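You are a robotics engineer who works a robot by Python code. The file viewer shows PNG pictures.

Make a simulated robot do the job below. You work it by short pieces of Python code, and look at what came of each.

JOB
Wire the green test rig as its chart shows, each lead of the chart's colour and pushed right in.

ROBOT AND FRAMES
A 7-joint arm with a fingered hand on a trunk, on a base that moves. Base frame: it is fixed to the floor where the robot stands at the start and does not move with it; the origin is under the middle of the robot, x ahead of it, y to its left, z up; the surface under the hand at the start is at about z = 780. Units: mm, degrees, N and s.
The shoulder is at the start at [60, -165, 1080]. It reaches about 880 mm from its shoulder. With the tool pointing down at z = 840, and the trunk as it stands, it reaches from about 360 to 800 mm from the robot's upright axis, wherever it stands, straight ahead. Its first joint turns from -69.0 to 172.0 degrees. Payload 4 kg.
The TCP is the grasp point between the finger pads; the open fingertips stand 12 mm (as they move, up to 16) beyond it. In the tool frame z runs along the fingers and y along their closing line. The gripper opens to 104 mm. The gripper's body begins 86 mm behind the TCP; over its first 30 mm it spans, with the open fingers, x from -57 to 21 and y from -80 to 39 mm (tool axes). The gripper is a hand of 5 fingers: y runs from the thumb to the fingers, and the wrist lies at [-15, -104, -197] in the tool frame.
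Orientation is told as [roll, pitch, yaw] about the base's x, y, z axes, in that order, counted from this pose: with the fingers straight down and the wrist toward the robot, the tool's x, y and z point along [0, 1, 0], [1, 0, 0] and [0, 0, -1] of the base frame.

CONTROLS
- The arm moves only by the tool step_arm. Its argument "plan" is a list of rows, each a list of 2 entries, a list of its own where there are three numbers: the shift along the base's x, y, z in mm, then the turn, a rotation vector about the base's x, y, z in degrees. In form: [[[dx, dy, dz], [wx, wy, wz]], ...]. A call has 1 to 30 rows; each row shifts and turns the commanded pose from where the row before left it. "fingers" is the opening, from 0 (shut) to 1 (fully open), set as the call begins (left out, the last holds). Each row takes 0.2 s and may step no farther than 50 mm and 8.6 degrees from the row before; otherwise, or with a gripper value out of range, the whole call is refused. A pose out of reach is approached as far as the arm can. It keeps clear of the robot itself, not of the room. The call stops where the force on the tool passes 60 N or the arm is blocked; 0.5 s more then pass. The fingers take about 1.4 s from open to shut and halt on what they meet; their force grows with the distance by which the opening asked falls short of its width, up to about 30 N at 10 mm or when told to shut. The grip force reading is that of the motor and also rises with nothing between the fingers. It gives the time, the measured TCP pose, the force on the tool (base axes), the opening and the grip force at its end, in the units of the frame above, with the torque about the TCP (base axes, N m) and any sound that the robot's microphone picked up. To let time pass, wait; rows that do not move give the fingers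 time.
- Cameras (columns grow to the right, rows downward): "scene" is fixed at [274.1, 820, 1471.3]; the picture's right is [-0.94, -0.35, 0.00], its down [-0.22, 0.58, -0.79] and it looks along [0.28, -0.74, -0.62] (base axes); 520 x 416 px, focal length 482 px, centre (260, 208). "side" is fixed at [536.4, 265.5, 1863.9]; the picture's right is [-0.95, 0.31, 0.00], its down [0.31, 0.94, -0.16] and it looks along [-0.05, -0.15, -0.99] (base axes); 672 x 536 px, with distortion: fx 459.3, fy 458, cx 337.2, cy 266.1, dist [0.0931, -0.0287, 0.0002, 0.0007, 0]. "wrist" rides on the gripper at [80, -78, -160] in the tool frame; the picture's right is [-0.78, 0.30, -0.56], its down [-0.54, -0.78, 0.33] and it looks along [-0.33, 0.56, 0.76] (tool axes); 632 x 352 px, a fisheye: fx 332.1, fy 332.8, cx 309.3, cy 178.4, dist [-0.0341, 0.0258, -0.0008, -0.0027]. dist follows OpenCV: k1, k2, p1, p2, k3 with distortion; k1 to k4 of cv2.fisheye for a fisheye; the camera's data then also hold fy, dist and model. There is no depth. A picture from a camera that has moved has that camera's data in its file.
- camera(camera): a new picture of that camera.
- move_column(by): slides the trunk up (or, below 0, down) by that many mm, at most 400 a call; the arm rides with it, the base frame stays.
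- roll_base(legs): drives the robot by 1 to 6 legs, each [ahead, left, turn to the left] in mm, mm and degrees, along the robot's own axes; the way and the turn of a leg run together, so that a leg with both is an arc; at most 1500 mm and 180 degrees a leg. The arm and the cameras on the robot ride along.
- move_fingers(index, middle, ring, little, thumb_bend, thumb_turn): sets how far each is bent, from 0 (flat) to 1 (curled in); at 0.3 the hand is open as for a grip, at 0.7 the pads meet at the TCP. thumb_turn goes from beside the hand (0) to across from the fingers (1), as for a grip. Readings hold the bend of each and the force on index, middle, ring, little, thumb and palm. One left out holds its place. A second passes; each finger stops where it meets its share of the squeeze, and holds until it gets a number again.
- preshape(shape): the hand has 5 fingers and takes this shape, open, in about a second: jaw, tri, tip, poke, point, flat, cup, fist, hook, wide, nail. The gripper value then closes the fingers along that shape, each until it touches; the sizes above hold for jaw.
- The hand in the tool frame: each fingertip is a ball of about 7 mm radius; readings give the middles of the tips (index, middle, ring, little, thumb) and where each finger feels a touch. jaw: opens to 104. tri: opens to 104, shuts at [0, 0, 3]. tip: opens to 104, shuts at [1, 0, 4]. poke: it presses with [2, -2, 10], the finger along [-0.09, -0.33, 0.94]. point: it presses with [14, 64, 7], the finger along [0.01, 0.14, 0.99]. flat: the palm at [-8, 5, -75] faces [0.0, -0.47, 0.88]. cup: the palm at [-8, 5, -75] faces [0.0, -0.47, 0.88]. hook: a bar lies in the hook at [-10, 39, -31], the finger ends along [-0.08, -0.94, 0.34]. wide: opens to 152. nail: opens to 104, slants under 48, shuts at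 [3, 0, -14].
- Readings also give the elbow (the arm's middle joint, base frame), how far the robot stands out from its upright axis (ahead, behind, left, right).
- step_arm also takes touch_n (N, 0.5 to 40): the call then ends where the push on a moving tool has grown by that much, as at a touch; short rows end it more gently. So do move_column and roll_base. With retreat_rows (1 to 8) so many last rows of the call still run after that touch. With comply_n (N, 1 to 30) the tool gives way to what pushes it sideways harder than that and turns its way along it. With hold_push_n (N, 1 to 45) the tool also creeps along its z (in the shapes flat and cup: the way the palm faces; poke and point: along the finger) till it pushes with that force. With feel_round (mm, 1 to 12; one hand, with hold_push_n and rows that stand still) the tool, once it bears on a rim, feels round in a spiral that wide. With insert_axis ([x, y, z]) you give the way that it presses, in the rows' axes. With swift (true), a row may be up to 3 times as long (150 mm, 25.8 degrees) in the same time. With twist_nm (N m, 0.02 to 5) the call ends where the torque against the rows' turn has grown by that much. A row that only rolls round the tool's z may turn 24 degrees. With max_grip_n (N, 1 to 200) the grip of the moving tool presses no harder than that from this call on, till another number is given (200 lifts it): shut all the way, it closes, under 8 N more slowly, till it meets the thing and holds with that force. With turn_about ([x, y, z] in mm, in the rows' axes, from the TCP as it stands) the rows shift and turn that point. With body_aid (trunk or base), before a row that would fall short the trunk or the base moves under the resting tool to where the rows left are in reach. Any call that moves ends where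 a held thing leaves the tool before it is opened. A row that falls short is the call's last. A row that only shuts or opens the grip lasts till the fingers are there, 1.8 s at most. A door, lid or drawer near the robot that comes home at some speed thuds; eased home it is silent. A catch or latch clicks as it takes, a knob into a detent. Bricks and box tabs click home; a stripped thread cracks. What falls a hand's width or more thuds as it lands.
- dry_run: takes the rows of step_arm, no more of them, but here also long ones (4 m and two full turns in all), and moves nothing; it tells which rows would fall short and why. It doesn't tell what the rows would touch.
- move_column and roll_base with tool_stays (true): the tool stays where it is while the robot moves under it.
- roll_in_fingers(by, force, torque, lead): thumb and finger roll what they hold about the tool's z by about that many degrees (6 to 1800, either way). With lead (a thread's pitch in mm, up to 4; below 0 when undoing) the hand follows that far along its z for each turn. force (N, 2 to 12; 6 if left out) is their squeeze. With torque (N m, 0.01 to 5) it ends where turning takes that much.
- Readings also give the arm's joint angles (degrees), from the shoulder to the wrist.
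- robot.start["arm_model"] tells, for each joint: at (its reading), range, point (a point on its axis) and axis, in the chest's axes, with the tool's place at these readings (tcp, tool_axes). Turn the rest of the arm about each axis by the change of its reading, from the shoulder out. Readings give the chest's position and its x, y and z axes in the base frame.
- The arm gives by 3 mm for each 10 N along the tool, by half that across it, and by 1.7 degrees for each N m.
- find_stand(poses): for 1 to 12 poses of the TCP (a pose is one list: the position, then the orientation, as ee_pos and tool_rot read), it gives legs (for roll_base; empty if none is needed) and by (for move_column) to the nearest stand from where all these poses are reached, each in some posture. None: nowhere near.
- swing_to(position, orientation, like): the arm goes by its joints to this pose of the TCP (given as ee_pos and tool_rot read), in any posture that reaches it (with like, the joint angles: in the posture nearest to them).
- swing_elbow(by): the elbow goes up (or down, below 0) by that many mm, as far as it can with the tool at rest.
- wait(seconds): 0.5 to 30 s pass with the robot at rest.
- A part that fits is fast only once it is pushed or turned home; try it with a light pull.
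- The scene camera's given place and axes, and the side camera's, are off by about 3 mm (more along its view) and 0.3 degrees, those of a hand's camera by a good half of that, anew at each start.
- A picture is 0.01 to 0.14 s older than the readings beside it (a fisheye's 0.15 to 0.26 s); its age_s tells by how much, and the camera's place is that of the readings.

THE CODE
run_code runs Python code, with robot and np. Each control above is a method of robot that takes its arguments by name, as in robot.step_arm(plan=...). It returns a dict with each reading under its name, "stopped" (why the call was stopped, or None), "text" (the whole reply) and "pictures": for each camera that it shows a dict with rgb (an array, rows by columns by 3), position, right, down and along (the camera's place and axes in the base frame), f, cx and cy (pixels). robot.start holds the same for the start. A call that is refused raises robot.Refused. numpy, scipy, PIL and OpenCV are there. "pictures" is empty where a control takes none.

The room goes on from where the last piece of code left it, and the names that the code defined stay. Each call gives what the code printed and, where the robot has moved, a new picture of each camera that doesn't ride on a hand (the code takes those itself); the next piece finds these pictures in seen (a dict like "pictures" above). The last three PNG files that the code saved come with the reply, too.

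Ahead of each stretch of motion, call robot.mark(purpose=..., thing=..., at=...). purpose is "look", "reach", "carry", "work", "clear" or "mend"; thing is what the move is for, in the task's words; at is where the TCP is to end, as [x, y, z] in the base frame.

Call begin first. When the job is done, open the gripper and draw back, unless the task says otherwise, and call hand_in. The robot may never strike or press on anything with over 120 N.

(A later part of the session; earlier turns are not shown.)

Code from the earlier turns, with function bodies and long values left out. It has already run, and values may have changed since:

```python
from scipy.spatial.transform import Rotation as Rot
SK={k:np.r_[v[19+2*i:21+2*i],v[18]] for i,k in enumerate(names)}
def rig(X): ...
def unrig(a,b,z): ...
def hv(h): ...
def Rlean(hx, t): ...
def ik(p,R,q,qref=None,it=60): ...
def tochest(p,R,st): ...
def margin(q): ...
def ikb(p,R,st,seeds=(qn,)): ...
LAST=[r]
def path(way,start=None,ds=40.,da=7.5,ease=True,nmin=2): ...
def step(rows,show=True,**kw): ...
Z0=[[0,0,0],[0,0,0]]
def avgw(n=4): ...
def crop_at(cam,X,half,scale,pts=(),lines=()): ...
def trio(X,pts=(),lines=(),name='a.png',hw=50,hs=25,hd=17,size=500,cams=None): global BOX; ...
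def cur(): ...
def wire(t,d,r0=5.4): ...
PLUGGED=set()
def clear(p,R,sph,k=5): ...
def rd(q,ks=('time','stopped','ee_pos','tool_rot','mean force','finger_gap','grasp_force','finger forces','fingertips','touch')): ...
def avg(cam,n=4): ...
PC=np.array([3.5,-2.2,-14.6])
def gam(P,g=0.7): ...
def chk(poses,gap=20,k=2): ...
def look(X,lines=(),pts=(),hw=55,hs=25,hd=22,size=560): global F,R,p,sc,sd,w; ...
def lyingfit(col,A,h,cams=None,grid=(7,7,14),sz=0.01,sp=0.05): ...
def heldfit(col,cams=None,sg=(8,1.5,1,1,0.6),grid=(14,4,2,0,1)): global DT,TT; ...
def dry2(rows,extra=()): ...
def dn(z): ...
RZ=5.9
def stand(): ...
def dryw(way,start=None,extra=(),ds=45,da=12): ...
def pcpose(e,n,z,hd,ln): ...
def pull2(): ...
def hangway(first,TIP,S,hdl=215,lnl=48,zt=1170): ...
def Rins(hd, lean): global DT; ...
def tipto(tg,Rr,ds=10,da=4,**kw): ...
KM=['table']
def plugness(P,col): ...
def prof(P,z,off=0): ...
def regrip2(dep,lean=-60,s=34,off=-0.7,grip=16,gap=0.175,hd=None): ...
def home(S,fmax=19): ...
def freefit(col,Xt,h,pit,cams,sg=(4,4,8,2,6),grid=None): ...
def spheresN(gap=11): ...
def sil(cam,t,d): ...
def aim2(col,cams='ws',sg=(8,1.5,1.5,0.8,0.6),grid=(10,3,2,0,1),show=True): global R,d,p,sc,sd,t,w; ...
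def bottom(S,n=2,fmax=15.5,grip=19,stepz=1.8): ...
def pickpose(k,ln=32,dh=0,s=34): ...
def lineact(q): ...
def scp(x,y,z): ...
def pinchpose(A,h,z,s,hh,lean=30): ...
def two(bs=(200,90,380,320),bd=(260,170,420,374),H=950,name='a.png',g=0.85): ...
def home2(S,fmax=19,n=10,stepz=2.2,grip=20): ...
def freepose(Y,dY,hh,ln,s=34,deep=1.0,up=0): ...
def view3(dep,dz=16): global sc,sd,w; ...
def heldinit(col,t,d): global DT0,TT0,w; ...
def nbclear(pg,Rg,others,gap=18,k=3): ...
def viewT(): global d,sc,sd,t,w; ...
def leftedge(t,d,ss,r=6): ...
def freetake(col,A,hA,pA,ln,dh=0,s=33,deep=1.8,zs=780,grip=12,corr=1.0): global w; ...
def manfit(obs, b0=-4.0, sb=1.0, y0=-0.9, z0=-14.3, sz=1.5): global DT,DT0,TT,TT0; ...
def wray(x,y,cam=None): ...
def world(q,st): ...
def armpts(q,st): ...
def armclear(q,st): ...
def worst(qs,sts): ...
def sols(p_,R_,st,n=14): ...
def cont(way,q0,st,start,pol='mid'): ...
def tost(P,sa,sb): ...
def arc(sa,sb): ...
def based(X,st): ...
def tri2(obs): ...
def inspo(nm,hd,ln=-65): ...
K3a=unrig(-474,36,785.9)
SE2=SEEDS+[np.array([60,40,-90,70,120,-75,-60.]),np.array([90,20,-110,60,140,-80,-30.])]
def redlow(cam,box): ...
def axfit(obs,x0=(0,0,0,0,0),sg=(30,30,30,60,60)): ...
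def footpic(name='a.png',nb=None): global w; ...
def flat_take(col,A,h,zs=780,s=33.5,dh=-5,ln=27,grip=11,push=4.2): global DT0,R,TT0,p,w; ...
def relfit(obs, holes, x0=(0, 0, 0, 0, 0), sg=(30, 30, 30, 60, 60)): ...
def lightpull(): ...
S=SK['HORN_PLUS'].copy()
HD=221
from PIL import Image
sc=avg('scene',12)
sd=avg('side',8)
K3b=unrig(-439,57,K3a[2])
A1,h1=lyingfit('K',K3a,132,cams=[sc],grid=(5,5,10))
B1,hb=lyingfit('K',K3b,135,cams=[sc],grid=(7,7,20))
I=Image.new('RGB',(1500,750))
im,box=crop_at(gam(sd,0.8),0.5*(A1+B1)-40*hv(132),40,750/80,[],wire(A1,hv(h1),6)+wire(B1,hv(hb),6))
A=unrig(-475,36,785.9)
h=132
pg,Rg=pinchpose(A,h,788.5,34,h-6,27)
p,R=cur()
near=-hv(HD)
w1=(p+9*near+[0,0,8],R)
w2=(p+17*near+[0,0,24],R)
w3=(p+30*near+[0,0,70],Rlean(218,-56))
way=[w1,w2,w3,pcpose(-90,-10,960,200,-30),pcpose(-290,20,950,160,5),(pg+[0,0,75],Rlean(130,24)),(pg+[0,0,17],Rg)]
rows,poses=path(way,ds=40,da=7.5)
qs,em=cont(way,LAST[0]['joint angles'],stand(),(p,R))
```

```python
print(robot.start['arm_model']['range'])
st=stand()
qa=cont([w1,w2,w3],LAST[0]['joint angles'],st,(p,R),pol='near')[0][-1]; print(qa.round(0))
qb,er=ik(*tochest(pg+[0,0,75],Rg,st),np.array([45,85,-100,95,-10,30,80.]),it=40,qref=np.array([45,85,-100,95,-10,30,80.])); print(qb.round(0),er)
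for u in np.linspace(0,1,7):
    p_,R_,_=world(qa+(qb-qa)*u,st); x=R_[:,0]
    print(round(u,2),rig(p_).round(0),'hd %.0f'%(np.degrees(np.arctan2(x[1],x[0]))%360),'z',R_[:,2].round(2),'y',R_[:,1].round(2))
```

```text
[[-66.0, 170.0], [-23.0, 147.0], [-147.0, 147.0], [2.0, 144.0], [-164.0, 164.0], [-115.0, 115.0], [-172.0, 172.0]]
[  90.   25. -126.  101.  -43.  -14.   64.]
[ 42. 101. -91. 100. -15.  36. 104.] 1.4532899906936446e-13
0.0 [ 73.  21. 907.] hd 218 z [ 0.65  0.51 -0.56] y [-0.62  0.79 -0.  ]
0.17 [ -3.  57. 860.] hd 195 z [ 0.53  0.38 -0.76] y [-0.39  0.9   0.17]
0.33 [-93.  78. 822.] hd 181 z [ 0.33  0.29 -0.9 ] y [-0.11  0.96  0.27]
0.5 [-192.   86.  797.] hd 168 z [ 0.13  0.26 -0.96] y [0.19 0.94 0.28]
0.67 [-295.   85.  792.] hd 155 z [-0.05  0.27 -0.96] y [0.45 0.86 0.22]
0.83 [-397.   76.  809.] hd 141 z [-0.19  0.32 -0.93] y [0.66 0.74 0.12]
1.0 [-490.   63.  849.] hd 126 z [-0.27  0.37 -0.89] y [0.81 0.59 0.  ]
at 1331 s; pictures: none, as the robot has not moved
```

```python
def Rof(u): return world(qa+(qb-qa)*u,st)[1]
way=[w1,w2,w3,(unrig(-10,15,935),Rof(0.2)),(unrig(-190,45,925),Rof(0.5)),(unrig(-390,65,890),Rof(0.83)),(pg+[0,0,55],Rg),(pg+[0,0,17],Rg)]
rows,poses=path(way,ds=40,da=7.5)
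print(len(rows)); chk(poses[2:14],gap=18,k=5)
for pol in ('mid','near'):
    qs,em=cont(way,LAST[0]['joint angles'],st,(p,R),pol=pol); print(pol,round(em,1),qs[-1].round(0),min(margin(q) for q in qs)); print(worst(qs[4:-6],[st]*len(qs)))
print(dry2(rows,dn(17)))
print(qs.round(0)[::3])
```

```text
22
least clearance [((18.3, 'itip', 'RELAY_MINUS'), 0), ((46.3, 'itip', 'RELAY_MINUS'), 1), ((60.9, 'ttip', 'HORN_PLUS'), 2), ((69.4, 'itip', 'HORN_PLUS'), 3), ((78.9, 'itip', 'HORN_PLUS'), 4), ((90.6, 'itip', 'HORN_PLUS'), 5)]
mid 562.1 [  51.   93. -106.   93.   -7.   35.   94.] 0.0
{'table': (101, 'tip'), 'rig': (2, 'tip'), 'shelf': (431, 'tip'), 'base': (595, 'tip'), 'col': (121, 'cam'), 'unit': (744, 'hand')}
near 284.4 [ 114.  104. -147.   94.  -36.   40.  115.] 0.0
{'table': (101, 'tip'), 'rig': (2, 'tip'), 'shelf': (431, 'tip'), 'base': (595, 'tip'), 'col': (190, 'cam'), 'unit': (744, 'hand')}
True
[[  68.   32. -114.   97.  -70.  -12.   65.]
 [  88.   26. -125.  101.  -45.  -13.   63.]
 [  96.   27. -129.  108.  -32.  -15.   69.]
 [ 101.   35. -132.  116.  -24.  -14.   74.]
 [ 103.   45. -135.  120.  -20.  -11.   78.]
 [ 108.   57. -141.  123.  -16.   -3.   81.]
 [ 121.   67. -147.  124.  -17.    6.   90.]
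 [ 118.   87. -147.  121.  -55.   21.  127.]
 [ 118.  100. -145.  116.  -57.   35.  132.]
 [ 115.  108. -141.  108.  -56.   45.  132.]
 [ 116.  112. -145.   99.  -52.   48.  129.]]
at 1331 s; pictures: scene, side
```

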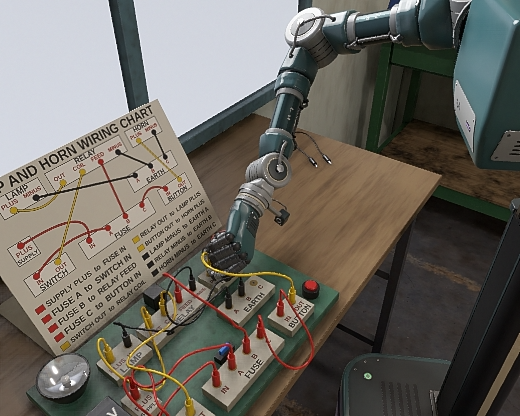

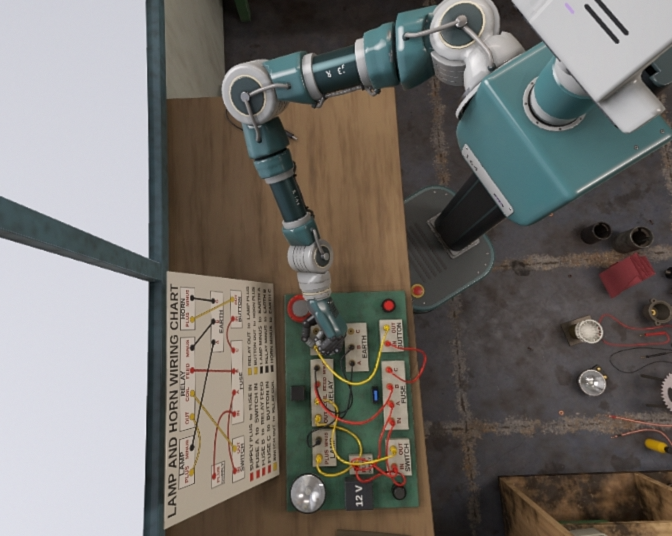

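```python
near=hv(HD)
p,R=cur(); p=p-[0,0,0.8]
w1=(p+9*near+[0,0,8],R); w2=(p+17*near+[0,0,24],R); w3=(p+34*near+[0,0,68],Rlean(217,-56))
way=[w1,w2,w3,(unrig(-50,5,935),Rof(0.2)),(unrig(-200,45,925),Rof(0.5)),(unrig(-390,65,890),Rof(0.83)),(pg+[0,0,55],Rg),(pg+[0,0,17],Rg)]
rows,poses=path(way,start=(p,R),ds=40,da=7.5)
print(len(rows)); chk(path(way[:4],start=(p,R),ds=5)[1],gap=18,k=5)
for pol in ('mid','near'):
    qs,em=cont(way,LAST[0]['joint angles'],st,(p,R),pol=pol); print(pol,round(em,1),qs[-1].round(0),min(margin(q) for q in qs)); print(worst(qs[4:-6],[st]*len(qs)))
print(dry2(rows,dn(17)))
print(robot.dry_run(plan=rows)['text'][:900])
```

```text
22
least clearance [((1.7, 'ttip', 'HORN_PLUS'), 0), ((1.8, 'ttip', 'HORN_PLUS'), 1), ((2.6, 'ttip', 'HORN_PLUS'), 2), ((4.0, 'ttip', 'HORN_PLUS'), 3), ((5.5, 'ttip', 'HORN_PLUS'), 4), ((6.9, 'ttip', 'HORN_PLUS'), 5)]
mid 569.1 [  52.   93. -107.   93.   -7.   35.   94.] 0.0
{'table': (101, 'tip'), 'rig': (1, 'tip'), 'shelf': (431, 'tip'), 'base': (595, 'tip'), 'col': (127, 'cam'), 'unit': (757, 'hand')}
near 513.4 [ 114.  105. -147.   94.  -37.   40.  116.] 0.0
{'table': (101, 'tip'), 'rig': (1, 'tip'), 'shelf': (431, 'tip'), 'base': (595, 'tip'), 'col': (154, 'cam'), 'unit': (757, 'hand')}
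DRY would fall short: row 23 (row 23: joint 3, 5 at its end (1 is at the shoulder); short by 6.0 mm and 0.0 degrees; another posture of the arm reaches the last pose; with body_aid the robot looks for a place from which the rows are in reach)
fingertips at the last pose, as now bent (base frame): [[507.0, -254.0, 792.0], [519.0, -285.0, 826.0], [528.0, -301.0, 825.0], [533.0, -312.0, 824.0], [492.0, -
False
every row is in reach
fingertips at the last pose, as now bent (base frame): [[507.0, -254.0, 809.0], [519.0, -285.0, 843.0], [528.0, -301.0, 843.0], [533.0, -312.0, 841.0], [492.0, -266.0, 810.0]]
at 1331 s; pictures: scene, side
```

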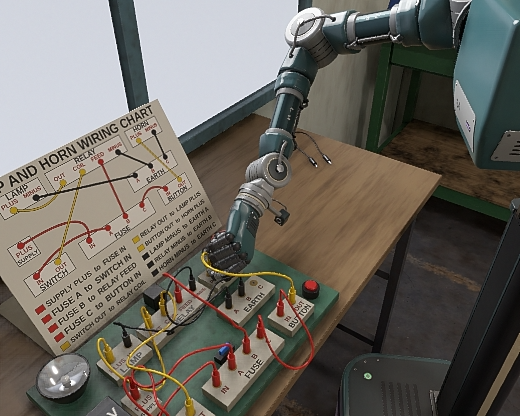

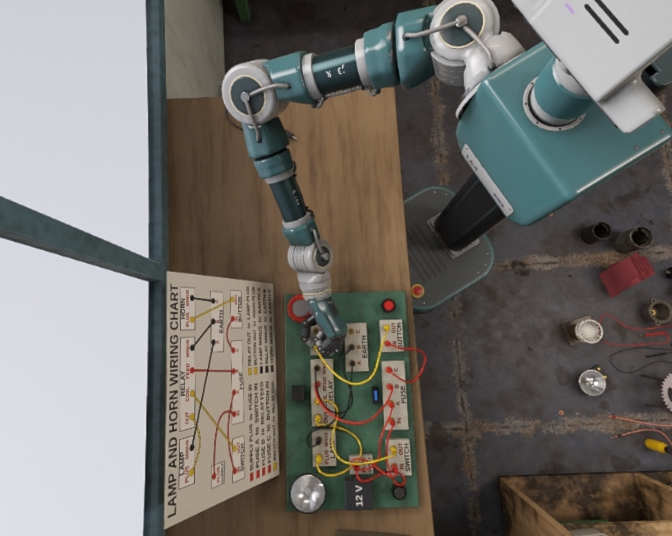

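```python
res=[]
for n1,n2,z1,z2,ro in [(45,65,925,890,10),(80,90,900,870,0),(80,90,900,870,10),(80,90,900,870,20),(100,110,880,860,10),(60,80,900,870,20),(60,80,900,870,30)]:
    def Rr_(u,k): 
        R_=Rof(u); return Rot.from_rotvec(np.radians(k)*R_[:,0]).as_matrix()@R_
    for sg_ in (1,-1):
        way=[w1,w2,w3,(unrig(-60,10,925),Rr_(0.25,sg_*ro*0.5)),(unrig(-210,n1,z1),Rr_(0.52,sg_*ro)),(unrig(-390,n2,z2),Rr_(0.83,sg_*ro*0.5)),(pg+[0,0,50],Rg),(pg+[0,0,17],Rg)]
        o=[]
        for pol in ('mid','near'):
            qs,em=cont(way,LAST[0]['joint angles'],st,(p,R),pol=pol); o.append((round(em,1),round(float(min(margin(q) for q in qs)),1),np.abs(np.diff(qs,axis=0)).max().round(0),qs[-1,4].round(0)))
        rows,poses=path(way,start=(p,R),ds=40,da=7.5)
        d=robot.dry_run(plan=rows+dn(17))
        print(n1,n2,z1,z2,sg_*ro,o,'every row' in d['text'])
        if ro==0: break
```

```text
45 65 925 890 10 [(np.float64(27.8), 0.0, np.float64(15.0), np.float64(164.0)), (np.float64(593.4), 0.0, np.float64(64.0), np.float64(-52.0))] False
45 65 925 890 -10 [(np.float64(0.0), 10.2, np.float64(15.0), np.float64(-6.0)), (np.float64(2.7), 0.0, np.float64(13.0), np.float64(-17.0))] True
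80 90 900 870 0 [(np.float64(60.9), 0.0, np.float64(18.0), np.float64(-7.0)), (np.float64(72.7), 0.0, np.float64(14.0), np.float64(-27.0))] True
80 90 900 870 10 [(np.float64(627.9), 0.0, np.float64(56.0), np.float64(-7.0)), (np.float64(575.5), 0.0, np.float64(32.0), np.float64(-32.0))] False
80 90 900 870 -10 [(np.float64(0.0), 22.6, np.float64(14.0), np.float64(-6.0)), (np.float64(0.0), 17.3, np.float64(13.0), np.float64(-11.0))] True
80 90 900 870 20 [(np.float64(37.0), 0.0, np.float64(14.0), np.float64(164.0)), (np.float64(651.0), 0.0, np.float64(41.0), np.float64(-35.0))] False
80 90 900 870 -20 [(np.float64(0.0), 22.6, np.float64(14.0), np.float64(-4.0)), (np.float64(0.0), 17.7, np.float64(13.0), np.float64(-4.0))] True
100 110 880 860 10 [(np.float64(203.5), 0.0, np.float64(25.0), np.float64(-7.0)), (np.float64(124.6), 0.0, np.float64(14.0), np.float64(-27.0))] False
100 110 880 860 -10 [(np.float64(0.0), 22.7, np.float64(14.0), np.float64(-6.0)), (np.float64(0.0), 17.3, np.float64(12.0), np.float64(-10.0))] True
60 80 900 870 20 [(np.float64(36.5), 0.0, np.float64(14.0), np.float64(164.0)), (np.float64(668.8), 0.0, np.float64(61.0), np.float64(-39.0))] False
60 80 900 870 -20 [(np.float64(0.0), 22.6, np.float64(14.0), np.float64(-4.0)), (np.float64(0.0), 17.7, np.float64(13.0), np.float64(-3.0))] True
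60 80 900 870 30 [(np.float64(37.9), 0.0, np.float64(14.0), np.float64(164.0)), (np.float64(690.9), 0.0, np.float64(49.0), np.float64(-72.0))] False
60 80 900 870 -30 [(np.float64(0.0), 22.3, np.float64(15.0), np.float64(-1.0)), (np.float64(0.0), 17.5, np.float64(13.0), np.float64(2.0))] True
at 1331 s; pictures: scene, side
```

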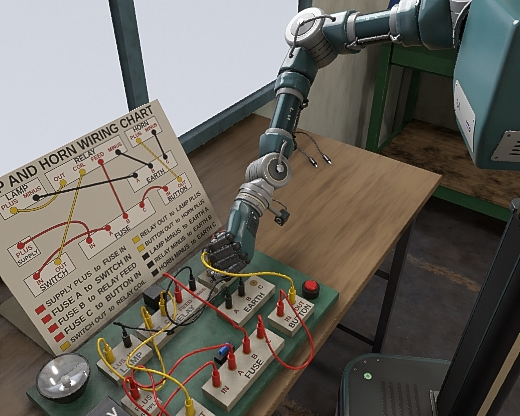

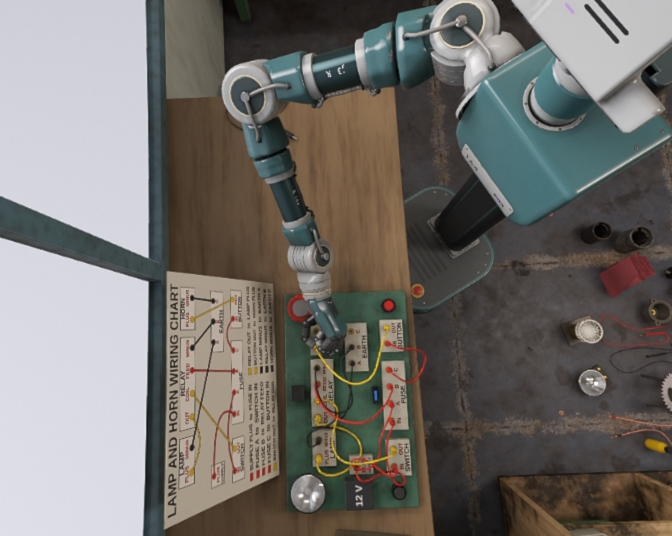

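```python
WAY2=[(unrig(-60,10,925),Rr_(0.25,-10)),(unrig(-210,60,900),Rr_(0.52,-20)),(unrig(-390,80,870),Rr_(0.83,-10)),(pg+[0,0,50],Rg),(pg+[0,0,17],Rg)]
chk(path([w3]+WAY2[:3],start=w2,ds=10)[1],gap=18,k=3)
robot.mark(purpose='clear',thing='yellow lead, HORN PLUS plug',at=w3[0].tolist())
q=step([[[0,0,-0.8],[0,0,0]],Z0],fingers=0.175,show=False); rd(q,('wrist_force','finger_gap','finger forces'))
rows=path([w1,w2,w3],ds=14,da=5)[0]
q=step(rows,show=False); rd(q,('stopped','wrist_force','finger forces'))
w=avgw(4); sc=avg('scene',4); sd=avg('side',4)
trio(S+[0,0,30],hw=120,hs=50,hd=45,size=600,cams=(gam(w,0.8),gam(sc,0.8),gam(sd,0.8)))
```

```text
least clearance [((11.1, 'ttip', 'HORN_PLUS'), 0), ((13.0, 'ttip', 'HORN_PLUS'), 1), ((20.0, 'ttip', 'HORN_PLUS'), 2), ((30.3, 'ttip', 'HORN_PLUS'), 3)]
wrist_force [0.0, -0.4, -1.1]; finger_gap 18.6; finger forces [0.0, 0.1, 0.0, 0.0, 0.0, 0.1]
stopped None; wrist_force [-0.3, -0.7, -0.1]; finger forces [0.1, 0.0, 0.0, 0.0, 0.0, 0.0]
at 1334 s; pictures: scene, side, a.png
```

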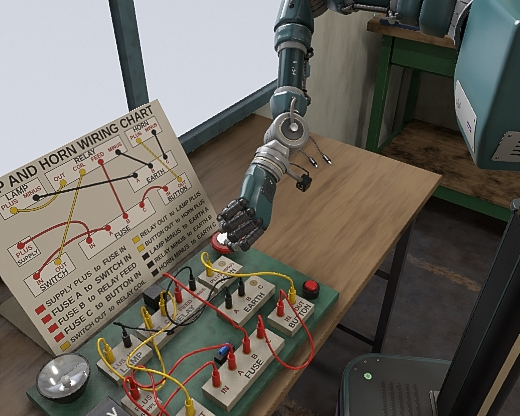

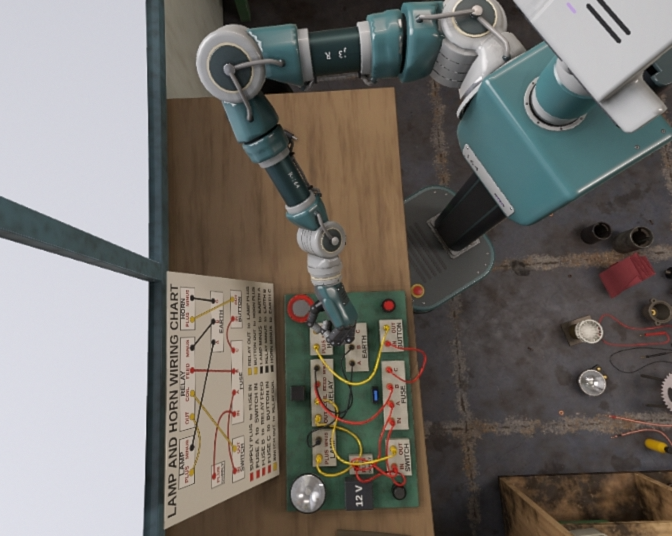

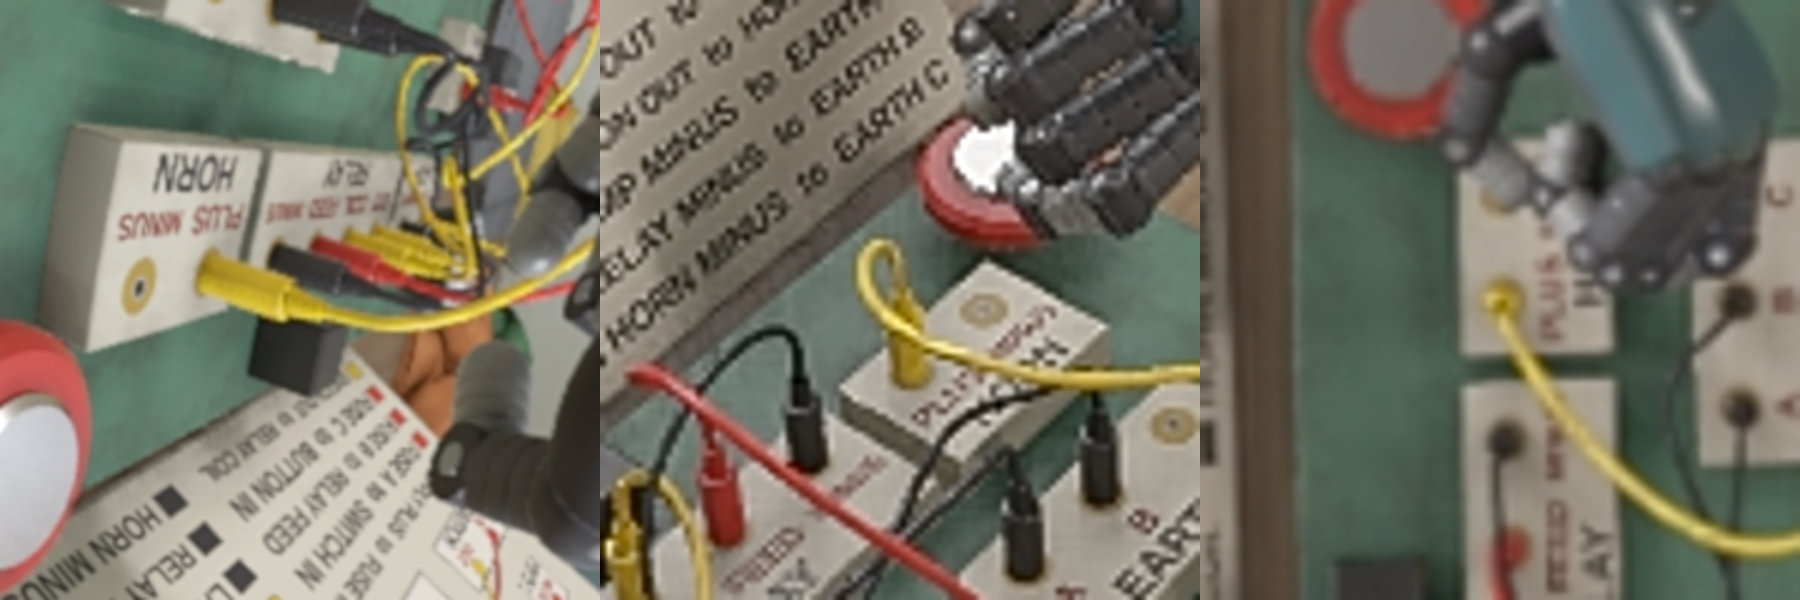

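```python
print(PLUGGED)
def room(nm,other,hds,leans=(-62,-70)):
    if other: PLUGGED.append(other) if isinstance(PLUGGED,list) else PLUGGED.add(other)
    for ln in leans:
        for hd in hds:
            Rr=Rlean(hd,ln); G=SK[nm]+[0,0,33.5-13.6]; pp=G-Rr@PC
            print(nm,other,ln,hd,clear(pp,Rr,spheresN(18),3),round(ikb(pp,Rr,stand(),SE2)[1]))
    if other: PLUGGED.remove(other)
room('HORN_MINUS','EARTH_C',(225,240,250,260,270),(-62,))
room('HORN_MINUS',None,(215,225,240,250,260),(-62,))
room('EARTH_C',None,(205,215,225,240),(-62,))
room('EARTH_C','HORN_MINUS',(215,225,240,255),(-62,))
```

```text
{'RELAY_MINUS', 'SWITCH_IN', 'EARTH_A', 'RELAY_FEED', 'FUSE_C', 'HORN_PLUS', 'RELAY_COIL', 'EARTH_B', 'RELAY_OUT', 'SUPPLY_PLUS', 'FUSE_B', 'SWITCH_OUT', 'BUTTON_OUT', 'FUSE_A', 'LAMP_PLUS', 'LAMP_MINUS', 'FUSE_IN', 'BUTTON_IN'}
HORN_MINUS EARTH_C -62 225 [(0.6, 'tIP', 'horn'), (7.8, 'tP1', 'horn'), (8.2, 'ttip', 'horn')] 44
HORN_MINUS EARTH_C -62 240 [(3.4, 'tIP', 'horn'), (7.8, 'tP1', 'horn'), (11.6, 'ttip', 'horn')] 53
HORN_MINUS EARTH_C -62 250 [(7.9, 'tP1', 'horn'), (8.0, 'tIP', 'horn'), (12.7, 'ttip', 'HORN')] 59
HORN_MINUS EARTH_C -62 260 [(9.7, 'tP1', 'horn'), (12.7, 'ttip', 'HORN'), (13.0, 'itip', 'HORN')] 55
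HORN_MINUS EARTH_C -62 270 [(-25.2, 'drum', 'chart'), (12.7, 'ttip', 'HORN'), (13.0, 'itip', 'HORN')] 48
HORN_MINUS None -62 215 [(0.6, 'tIP', 'horn'), (6.2, 'ttip', 'horn'), (7.8, 'tP1', 'horn')] 40
HORN_MINUS None -62 225 [(0.6, 'tIP', 'horn'), (7.8, 'tP1', 'horn'), (8.2, 'ttip', 'horn')] 44
HORN_MINUS None -62 240 [(3.4, 'tIP', 'horn'), (7.8, 'tP1', 'horn'), (11.6, 'ttip', 'horn')] 53
HORN_MINUS None -62 250 [(7.9, 'tP1', 'horn'), (8.0, 'tIP', 'horn'), (12.7, 'ttip', 'HORN')] 59
HORN_MINUS None -62 260 [(9.7, 'tP1', 'horn'), (12.7, 'ttip', 'HORN'), (13.0, 'itip', 'HORN')] 55
EARTH_C None -62 205 [(3.3, 'iMCP', 'BUTTON_OUT'), (8.8, 'iP1', 'BUTTON_OUT'), (11.1, 'itip', 'EARTH_B')] 30
EARTH_C None -62 215 [(8.2, 'iP1', 'BUTTON_OUT'), (12.7, 'ttip', 'EARTH'), (13.0, 'itip', 'EARTH')] 32
EARTH_C None -62 225 [(12.7, 'ttip', 'EARTH'), (12.9, 'iP1', 'BUTTON_OUT'), (13.0, 'itip', 'EARTH')] 35
EARTH_C None -62 240 [(12.7, 'ttip', 'EARTH'), (13.0, 'itip', 'EARTH'), (14.3, 'iDIP', 'EARTH')] 42
EARTH_C HORN_MINUS -62 215 [(8.2, 'iP1', 'BUTTON_OUT'), (12.7, 'ttip', 'EARTH'), (13.0, 'itip', 'EARTH')] 32
EARTH_C HORN_MINUS -62 225 [(12.7, 'ttip', 'EARTH'), (12.9, 'iP1', 'BUTTON_OUT'), (13.0, 'itip', 'EARTH')] 35
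EARTH_C HORN_MINUS -62 240 [(12.7, 'ttip', 'EARTH'), (13.0, 'itip', 'EARTH'), (14.3, 'iDIP', 'EARTH')] 42
EARTH_C HORN_MINUS -62 255 [(12.7, 'ttip', 'EARTH'), (13.0, 'itip', 'EARTH'), (14.3, 'iDIP', 'EARTH')] 50
at 1334 s; pictures: none, as the robot has not moved
```

```python
pg,Rg=pinchpose(A,h,788.5,34,h-8,27)
way=WAY2[:3]+[(pg+[0,0,52],Rg),(pg+[0,0,18],Rg)]
rows,poses=path(way,ds=40,da=7.5); ok=dry2(rows,dn(18)); print(ok,len(rows))
if ok:
    robot.mark(purpose='reach',thing='black lead (HORN MINUS to EARTH C)',at=pg.tolist())
    q=step(rows+[Z0],show=False); rd(q,('stopped','wrist_force','joint angles','ee_pos'))
    KM[0]='table'; w=avgw(6); sc=avg('scene',4); sd=avg('side',4)
    A,h=lyingfit('K',A,h,cams=[w]); print(rig(A),h)
    B,hB=lyingfit('K',unrig(-439,57,785.9),132,cams=[w]); print(rig(B),hB)
    look(A-22*hv(h),lines=wire(A,hv(h),6)+wire(B,hv(hB),6),hw=90,hs=30,hd=30,size=600)
```

```text
True 20
stopped None; wrist_force [-0.2, -0.3, 0.3]; joint angles [20.2, 94.8, -78.2, 95.9, 0.4, 32.0, 89.1]; ee_pos [498.7, -257.7, 794.4]
edges [19] rms 0.49 x [ 0.39  0.73  1.62  0.   -0.  ] sd [0.15 0.09 0.48 0.01 0.05] bias [0.49]
[-474.83   35.66  785.9 ] 133.62308556831636
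edges [8] rms 0.31 x [-1.14 -0.17  2.27 -0.    0.  ] sd [0.24 0.17 0.89 0.01 0.05] bias [0.72]
[-440.66   57.34  785.9 ] 134.26502993004107
at 1339 s; pictures: scene, side, a.png
```

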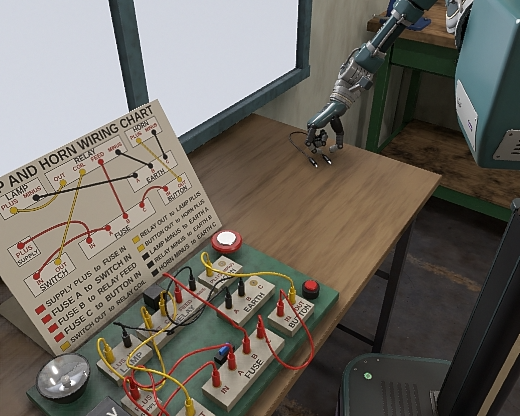

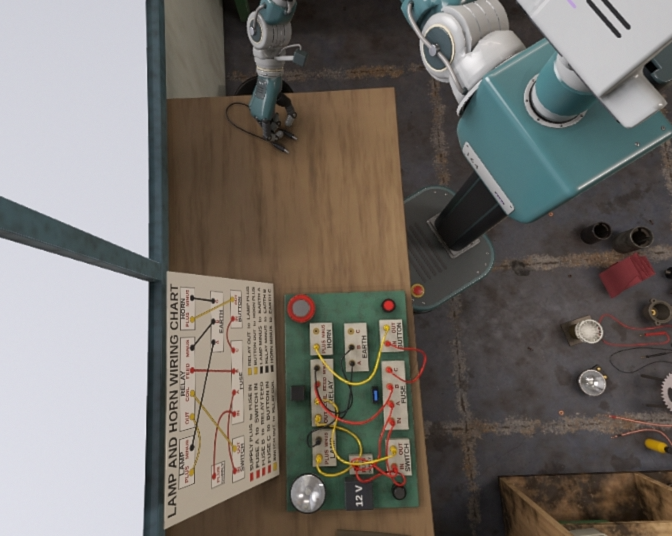

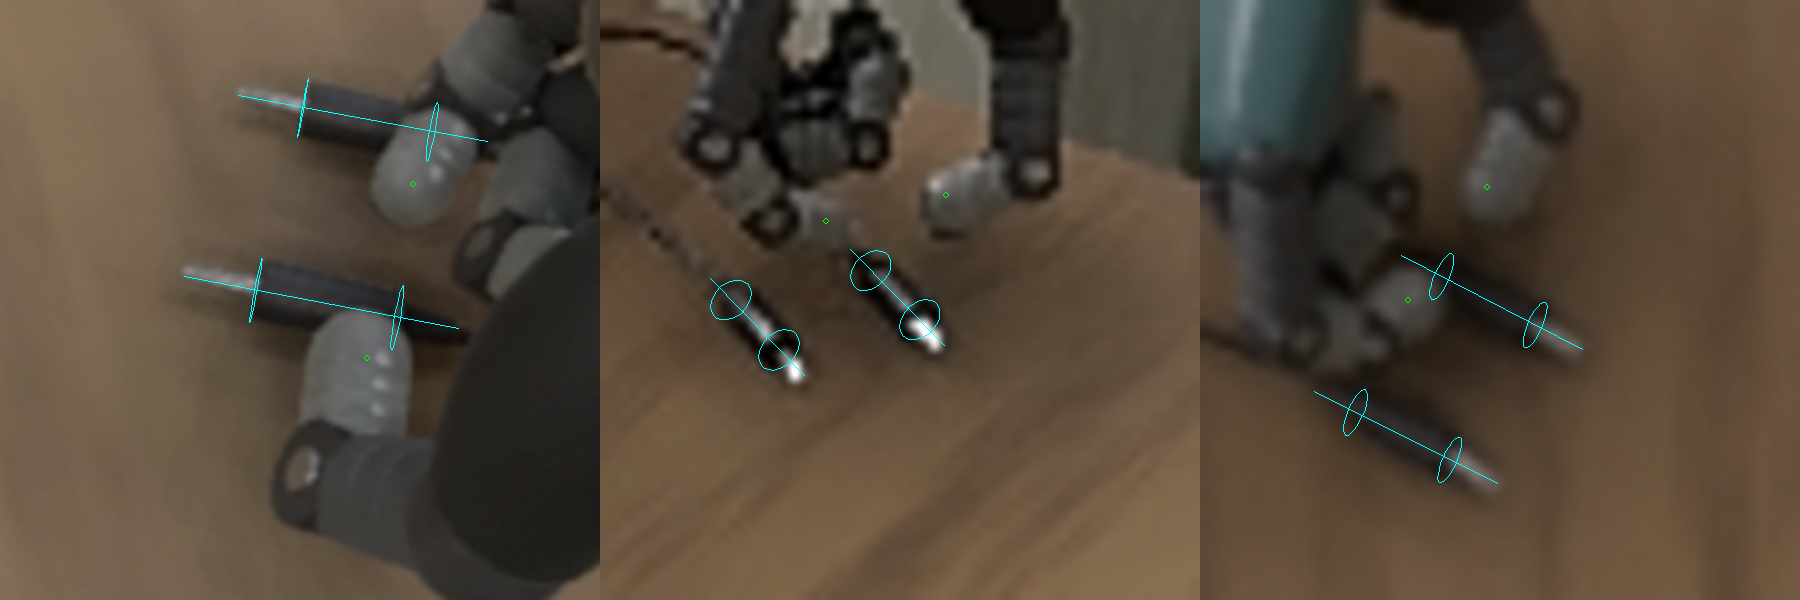

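```python
print((B-A)@hv(h-90),(B-A)@hv(h),spheresN(18)['iDIP'],LAST[0]['finger_gap'])
for dh in (-10,-5,0):
  for ln in (22,27,32):
    g=pinchpose(A,h,788.5,33.5,h+dh,ln); X=g[0]+g[1]@np.array(spheresN(18)['iDIP'][0])
    print(dh,ln,nbclear(*g,[(B,hB)],k=2),'DIP',((X-B)@hv(h-90)).round(1),((X-B)@hv(h)).round(1),X[2].round(1))
```

```text
40.433296232772896 -1.6350356310556662 ([3.5, 31.5, -20.5], 8.5) 18.7
-10 22 [(-2.2, 'iDIP'), (6.5, 'iPIP')] DIP -8.5 -39.7 794.3
-10 27 [(-2.3, 'iDIP'), (6.2, 'iPIP')] DIP -8.6 -40.2 794.1
-10 32 [(-2.4, 'iDIP'), (5.9, 'iPIP')] DIP -8.7 -40.6 793.9
-5 22 [(-2.6, 'iDIP'), (6.2, 'iPIP')] DIP -7.9 -36.9 794.3
-5 27 [(-2.7, 'iDIP'), (5.6, 'iPIP')] DIP -8.0 -37.4 794.1
-5 32 [(-2.9, 'iDIP'), (5.0, 'iPIP')] DIP -8.0 -37.8 793.9
0 22 [(-2.9, 'iDIP'), (4.4, 'mPIP')] DIP -7.6 -34.0 794.3
0 27 [(-3.0, 'iDIP'), (3.6, 'mPIP')] DIP -7.6 -34.5 794.1
0 32 [(-3.2, 'iDIP'), (2.8, 'mPIP')] DIP -7.6 -35.0 793.9
at 1339 s; pictures: none, as the robot has not moved
```

```python
robot.mark(purpose='reach',thing='black lead, first plug',at=pinchpose(A,h,788.5,33.5,h-7,27)[0].tolist())
A_,h_=flat_take('K',A+2.9*hv(h+90),h,dh=-7)
print(rig(A_),h_)
```

```text
landed True tip heights [7.2, 8.5] [-0.5, -1.0, 0.2] [0.1, 0.0, 0.0, 0.0, 0.0, 0.1] None
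mean force [0.72, -0.24, 4.74]; finger_gap 6.6; grasp_force 10.7; finger forces [10.4, 0.0, 0.0, 0.0, 10.4, 0.1]; fingertips [[3.8, 8.9, -14.1], [-7.8, -2.1, -59.2], [-24.4, -5.3, -65.2], [-36.4, -6.1, -70.0], [2.9, -13.0, -15.7]]; touch [[2.5, 4.8, -13.6], None, None, None, [3.3, -8.1, -13.1]]
tips [7.3, 8.3]
edges [18] rms 0.63 x [ 2.01  0.45 -3.99 -0.01  0.01] sd [0.17 0.16 0.53 0.3  0.7 ] bias [0.46]
TT [34.44 -4.48  2.76] DT [ 0.89 -0.06  0.45] s 35.5
[-474.72   33.01  785.89] 129.63359855669606
at 1343 s; pictures: scene, side, a.png
```

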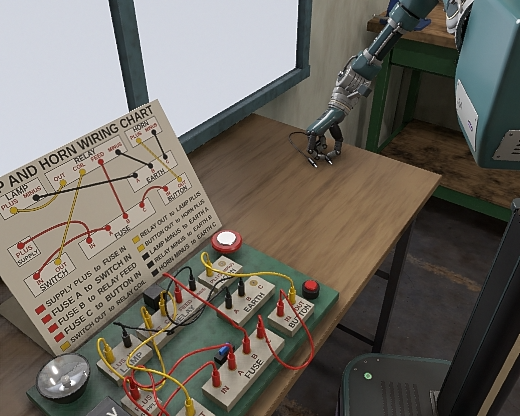

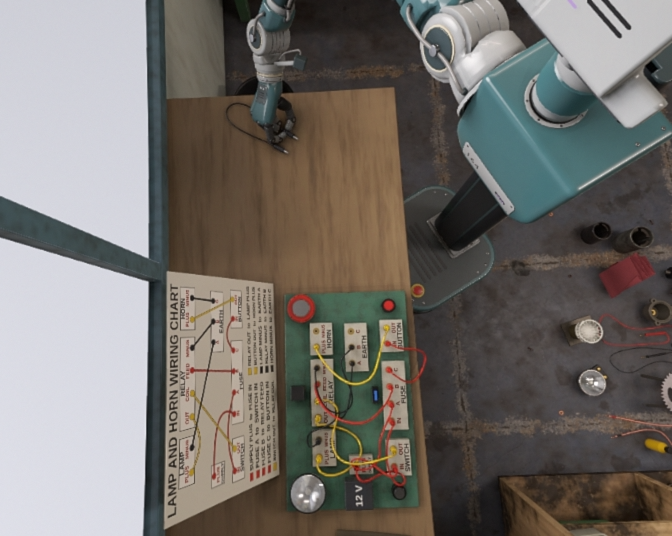

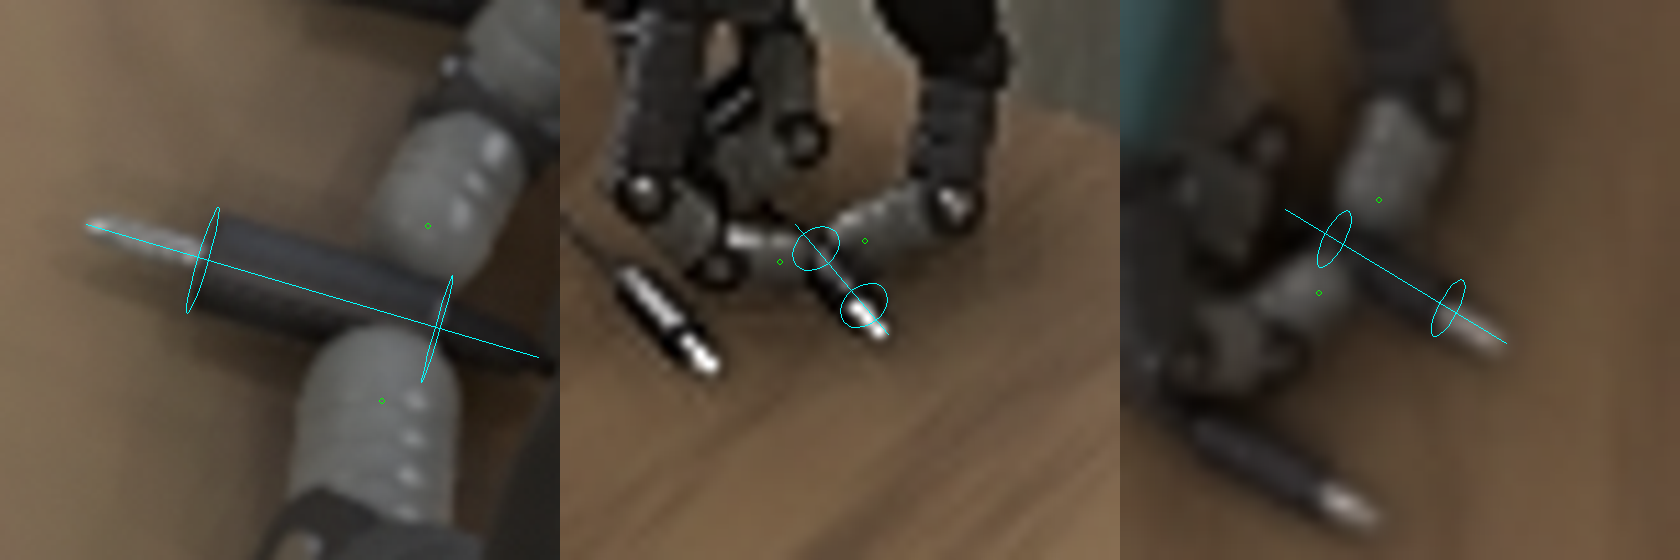

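```python
S=SK['EARTH_C'].copy(); HD=222
p,R=cur(); st=stand(); q0=LAST[0]['joint angles']; print(q0,st)
for e2,n2,z2,e3,n3 in [(-440,40,1000,-340,0),(-450,70,1000,-350,30)]:
    way=[(p+[0,0,25],R),(unrig(e2,n2,z2),Rlean(145,33)),(unrig(e3,n3,1150),Rlean(175,38)),(unrig(-194,-60,1160),Rlean(214,38))]
    for pol in ('mid','near'):
        qs,em=cont(way,q0,st,(p,R),pol=pol); print(pol,round(em,1),qs[-1].round(0),round(min(margin(q) for q in qs),1),np.abs(np.diff(qs,axis=0)).max().round(0)); print(worst(qs[4:],[st]*len(qs)))
    way2=way+[(unrig(-194,-60,1118),Rlean(214,38)),pcpose(-105,-65,1110,216,22),pcpose(-25,-72,1055,218,-4),pcpose(8,-78,978,220,-34),pcpose(3,-78,870,222,-68)]
    qs,em=cont(way2,q0,st,(p,R),pol='near'); print(round(em,1),qs[-1].round(0),round(min(margin(q) for q in qs),1))
    print(dryw(way2)[0])
```

```text
[19.5, 91.4, -78.2, 92.0, -1.0, 33.7, 87.9] [120.6, 53.0, 13.8, 1226.8]
mid 1.1 [-48. 147.  45. 101.  -7.  85. 118.] 0.0 7.0
{'table': (84, 'tip'), 'rig': (263, 'hand'), 'shelf': (414, 'tip'), 'base': (585, 'tip'), 'col': (231, 'tip'), 'unit': (859, 'hand')}
near 2.2 [-47. 147.  44. 101.  -7.  85. 118.] 0.0 18.0
{'table': (84, 'tip'), 'rig': (263, 'hand'), 'shelf': (414, 'tip'), 'base': (585, 'tip'), 'col': (231, 'tip'), 'unit': (860, 'hand')}
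382.8 [ -66.  140.   67.  138. -164.   43.  172.] 0.0
True
mid 1.3 [-47. 147.  45. 101.  -7.  85. 118.] 0.0 8.0
{'table': (84, 'tip'), 'rig': (263, 'hand'), 'shelf': (414, 'tip'), 'base': (587, 'tip'), 'col': (236, 'tip'), 'unit': (860, 'hand')}
near 1.8 [ 65.  31. -41. 101. -49. 115. 171.] 0.0 12.0
{'table': (84, 'tip'), 'rig': (263, 'hand'), 'shelf': (414, 'tip'), 'base': (587, 'tip'), 'col': (235, 'tip'), 'unit': (858, 'hand')}
3.6 [  23.   35.  -64.  114. -137.   19.   95.] 0.0
True
at 1343 s; pictures: scene, side
```

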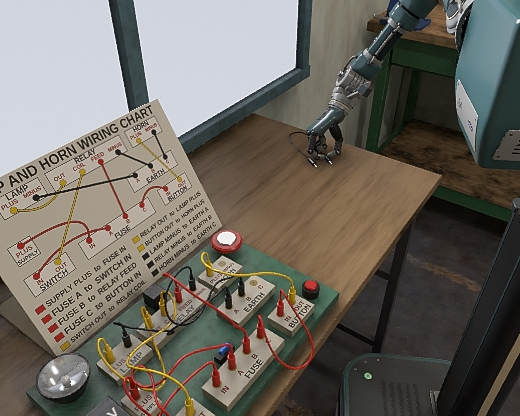

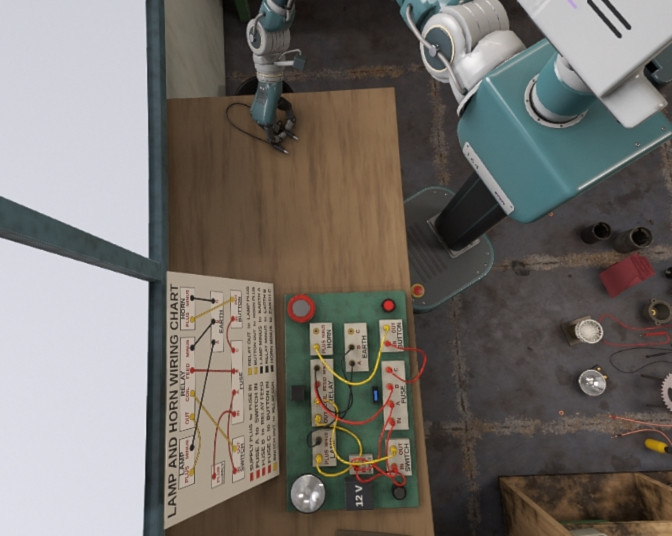

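```python
print(LAST[0]['trunk travel left (down, up)'])
for zc in (1227,1300,1380):
    for hd_,ln_ in ((214,38),(195,38),(175,38),(195,25),(214,20)):
        q_,m=ikb(unrig(-194,-60,1150),Rlean(hd_,ln_),st[:3]+[zc],list(SE2)+[np.array([30,90,-60,100,-20,60,110.])]); print(zc,hd_,ln_,q_.round(0),round(m))
```

```text
[-722.0, 188.0]
1227 214 38 [ 109.   43. -104.  102.  -25.   90.  138.] 25
1227 195 38 [ 79.  50. -64. 108. 137. -90. -13.] 25
1227 175 38 [ 78.  61. -63. 117. 134. -77.  -2.] 27
1227 195 25 [ 86.  54. -67. 115. 133. -84. -18.] 29
1227 214 20 [108.  50. -94. 111. -36.  83. 137.] 32
1300 214 38 [  98.   44. -102.  103.  -34.   86.  136.] 29
1300 195 38 [ 73.  52. -69. 109. 132. -86. -21.] 29
1300 175 38 [ 71.  62. -68. 118. 128. -71.  -9.] 26
1300 195 25 [ 79.  56. -72. 117. 126. -78. -24.] 27
1300 214 20 [ 95.  51. -91. 114. -46.  79. 136.] 30
1380 214 38 [ 86.  43. -99. 101. -44.  84. 133.] 31
1380 195 38 [ 65.  52. -73. 107. 125. -81. -28.] 34
1380 175 38 [ 62.  62. -71. 116. 122. -66. -17.] 28
1380 195 25 [ 70.  56. -76. 116. 119. -73. -30.] 28
1380 214 20 [ 80.  51. -87. 114. -57.  77. 133.] 30
at 1343 s; pictures: none, as the robot has not moved
```

```python
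qa=np.array(q0); qb=ikb(unrig(-194,-60,1155),Rlean(214,36),st,list(SE2)+[np.array([109,43,-104,102,-25,90,138.])])[0]; print(qb.round(0))
for u in np.linspace(0,1,7):
    p_,R_,_=world(qa+(qb-qa)*u,st); x=R_[:,0]
    print(round(u,2),rig(p_).round(0),'hd %.0f'%(np.degrees(np.arctan2(x[1],x[0]))%360),'lean %.0f'%(np.degrees(np.arcsin(-x[2]))*-1),'y',R_[:,1].round(2))
```

```text
[ 113.   43. -107.  103.  -24.   88.  136.]
0.0 [-489.   57.  776.] hd 126 lean 27 y [0.81 0.59 0.  ]
0.17 [-362.   57.  827.] hd 143 lean 39 y [0.71 0.68 0.21]
0.33 [-265.   42.  902.] hd 168 lean 43 y [0.53 0.76 0.38]
0.5 [-204.   13.  982.] hd 190 lean 41 y [0.27 0.84 0.47]
0.67 [-177.  -20. 1052.] hd 206 lean 38 y [-0.04  0.89  0.46]
0.83 [-177.  -47. 1108.] hd 215 lean 37 y [-0.34  0.89  0.3 ]
1.0 [-194.  -60. 1155.] hd 214 lean 36 y [-0.56  0.83  0.  ]
at 1343 s; pictures: none, as the robot has not moved
```

```python
def Rlr(hd,ln,ro):
    R_=Rlean(hd,ln); return Rot.from_rotvec(np.radians(ro)*R_[:,0]).as_matrix()@R_
print(Rlr(150,30,-15)[:,1])
cands={}
for k,(W2,W3) in enumerate([((-420,50,950,140,33,0),(-300,15,1090,180,38,0)),((-420,50,950,140,33,-12),(-300,15,1090,180,38,-20)),((-400,55,950,150,35,-15),(-270,15,1090,195,38,-25)),((-400,70,950,155,35,-10),(-270,30,1090,200,38,-15)),((-400,70,950,160,35,0),(-270,30,1090,205,38,0)),((-380,60,960,160,35,-20),(-250,10,1090,205,38,-25))]):
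    way=[(p+[0,0,25],R)]+[(unrig(*W[:3]),Rlr(*W[3:])) for W in (W2,W3)]+[(unrig(-194,-60,1160),Rlean(214,36))]
    o=[]
    for pol in ('mid','near'):
        qs,em=cont(way,q0,st,(p,R),pol=pol); o.append((round(em,1),qs[-1].round(0).tolist(),round(float(min(margin(q) for q in qs)),1),float(np.abs(np.diff(qs,axis=0)).max().round(0))))
    way2=way+[(unrig(-194,-60,1118),Rlean(214,36)),pcpose(-105,-65,1110,216,22),pcpose(-25,-72,1055,218,-4),pcpose(8,-78,978,220,-34),pcpose(3,-78,870,222,-68)]
    print(k,o,dryw(way2)[0]); cands[k]=way
```

```text
[0.6  0.77 0.22]
0 [(np.float64(0.0), [96.0, 44.0, -84.0, 102.0, -33.0, 95.0, 148.0], 13.6, 15.0), (np.float64(0.0), [67.0, 32.0, -42.0, 102.0, -49.0, 114.0, 169.0], 1.4, 8.0)] True
1 [(np.float64(0.0), [96.0, 44.0, -84.0, 102.0, -33.0, 95.0, 148.0], 16.4, 13.0), (np.float64(0.0), [69.0, 34.0, -47.0, 102.0, -47.0, 111.0, 167.0], 4.0, 7.0)] True
2 [(np.float64(0.0), [97.0, 44.0, -85.0, 102.0, -33.0, 95.0, 147.0], 20.2, 7.0), (np.float64(0.0), [74.0, 38.0, -53.0, 102.0, -45.0, 107.0, 163.0], 7.6, 5.0)] True
3 [(np.float64(0.0), [98.0, 44.0, -86.0, 102.0, -33.0, 95.0, 147.0], 16.5, 6.0), (np.float64(0.0), [74.0, 37.0, -53.0, 102.0, -45.0, 108.0, 163.0], 7.4, 5.0)] True
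4 [(np.float64(0.0), [104.0, 44.0, -94.0, 102.0, -29.0, 92.0, 143.0], 9.9, 8.0), (np.float64(0.0), [72.0, 36.0, -51.0, 102.0, -46.0, 109.0, 165.0], 0.5, 8.0)] True
5 [(np.float64(0.0), [98.0, 44.0, -87.0, 102.0, -32.0, 94.0, 147.0], 20.5, 6.0), (np.float64(0.0), [76.0, 39.0, -57.0, 102.0, -44.0, 106.0, 161.0], 9.2, 5.0)] True
at 1343 s; pictures: scene, side
```

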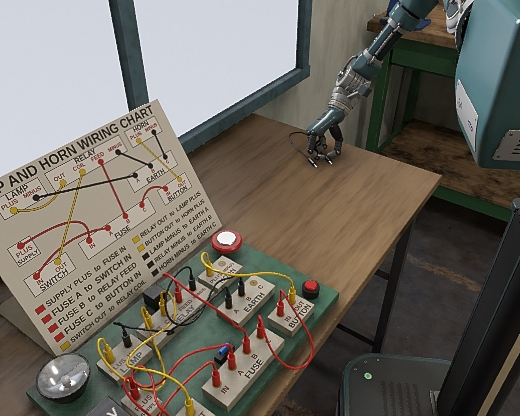

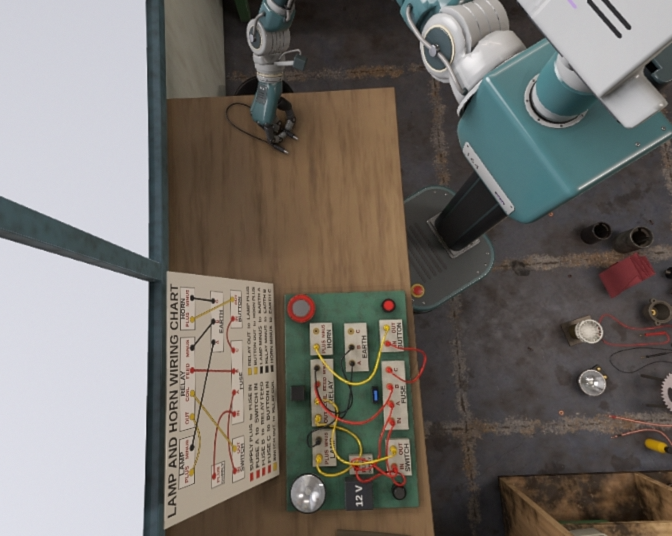

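```python
robot.mark(purpose='carry',thing='black lead to EARTH C',at=unrig(-194,-60,1160).tolist())
q=step([[[0,0,z_],[0,0,0]] for z_ in (3,5,7,8,6)]+[Z0],show=False); rd(q,('stopped','wrist_force','finger_gap','grasp_force','finger forces','touch'))
w=avgw(5); t,d=heldfit('K',[w]); look(t-22*d,lines=wire(t,d,6))
```

```text
stopped None; wrist_force [1.5, 0.4, 0.0]; finger_gap 6.2; grasp_force 11.5; finger forces [7.7, 0.1, 0.0, 0.1, 7.8, 0.0]; touch [[2.8, 4.2, -12.9], None, None, None, [2.5, -6.6, -12.9]]
edges [9] rms 0.51 x [ 5.56 -0.7  -0.27 -0.19  0.17] sd [3.   1.32 0.21 0.8  0.37] bias [0.49]
held: TT [32.57 -4.72  5.42] a 32.6 b -4.1
at 1345 s; pictures: scene, side, a.png
```

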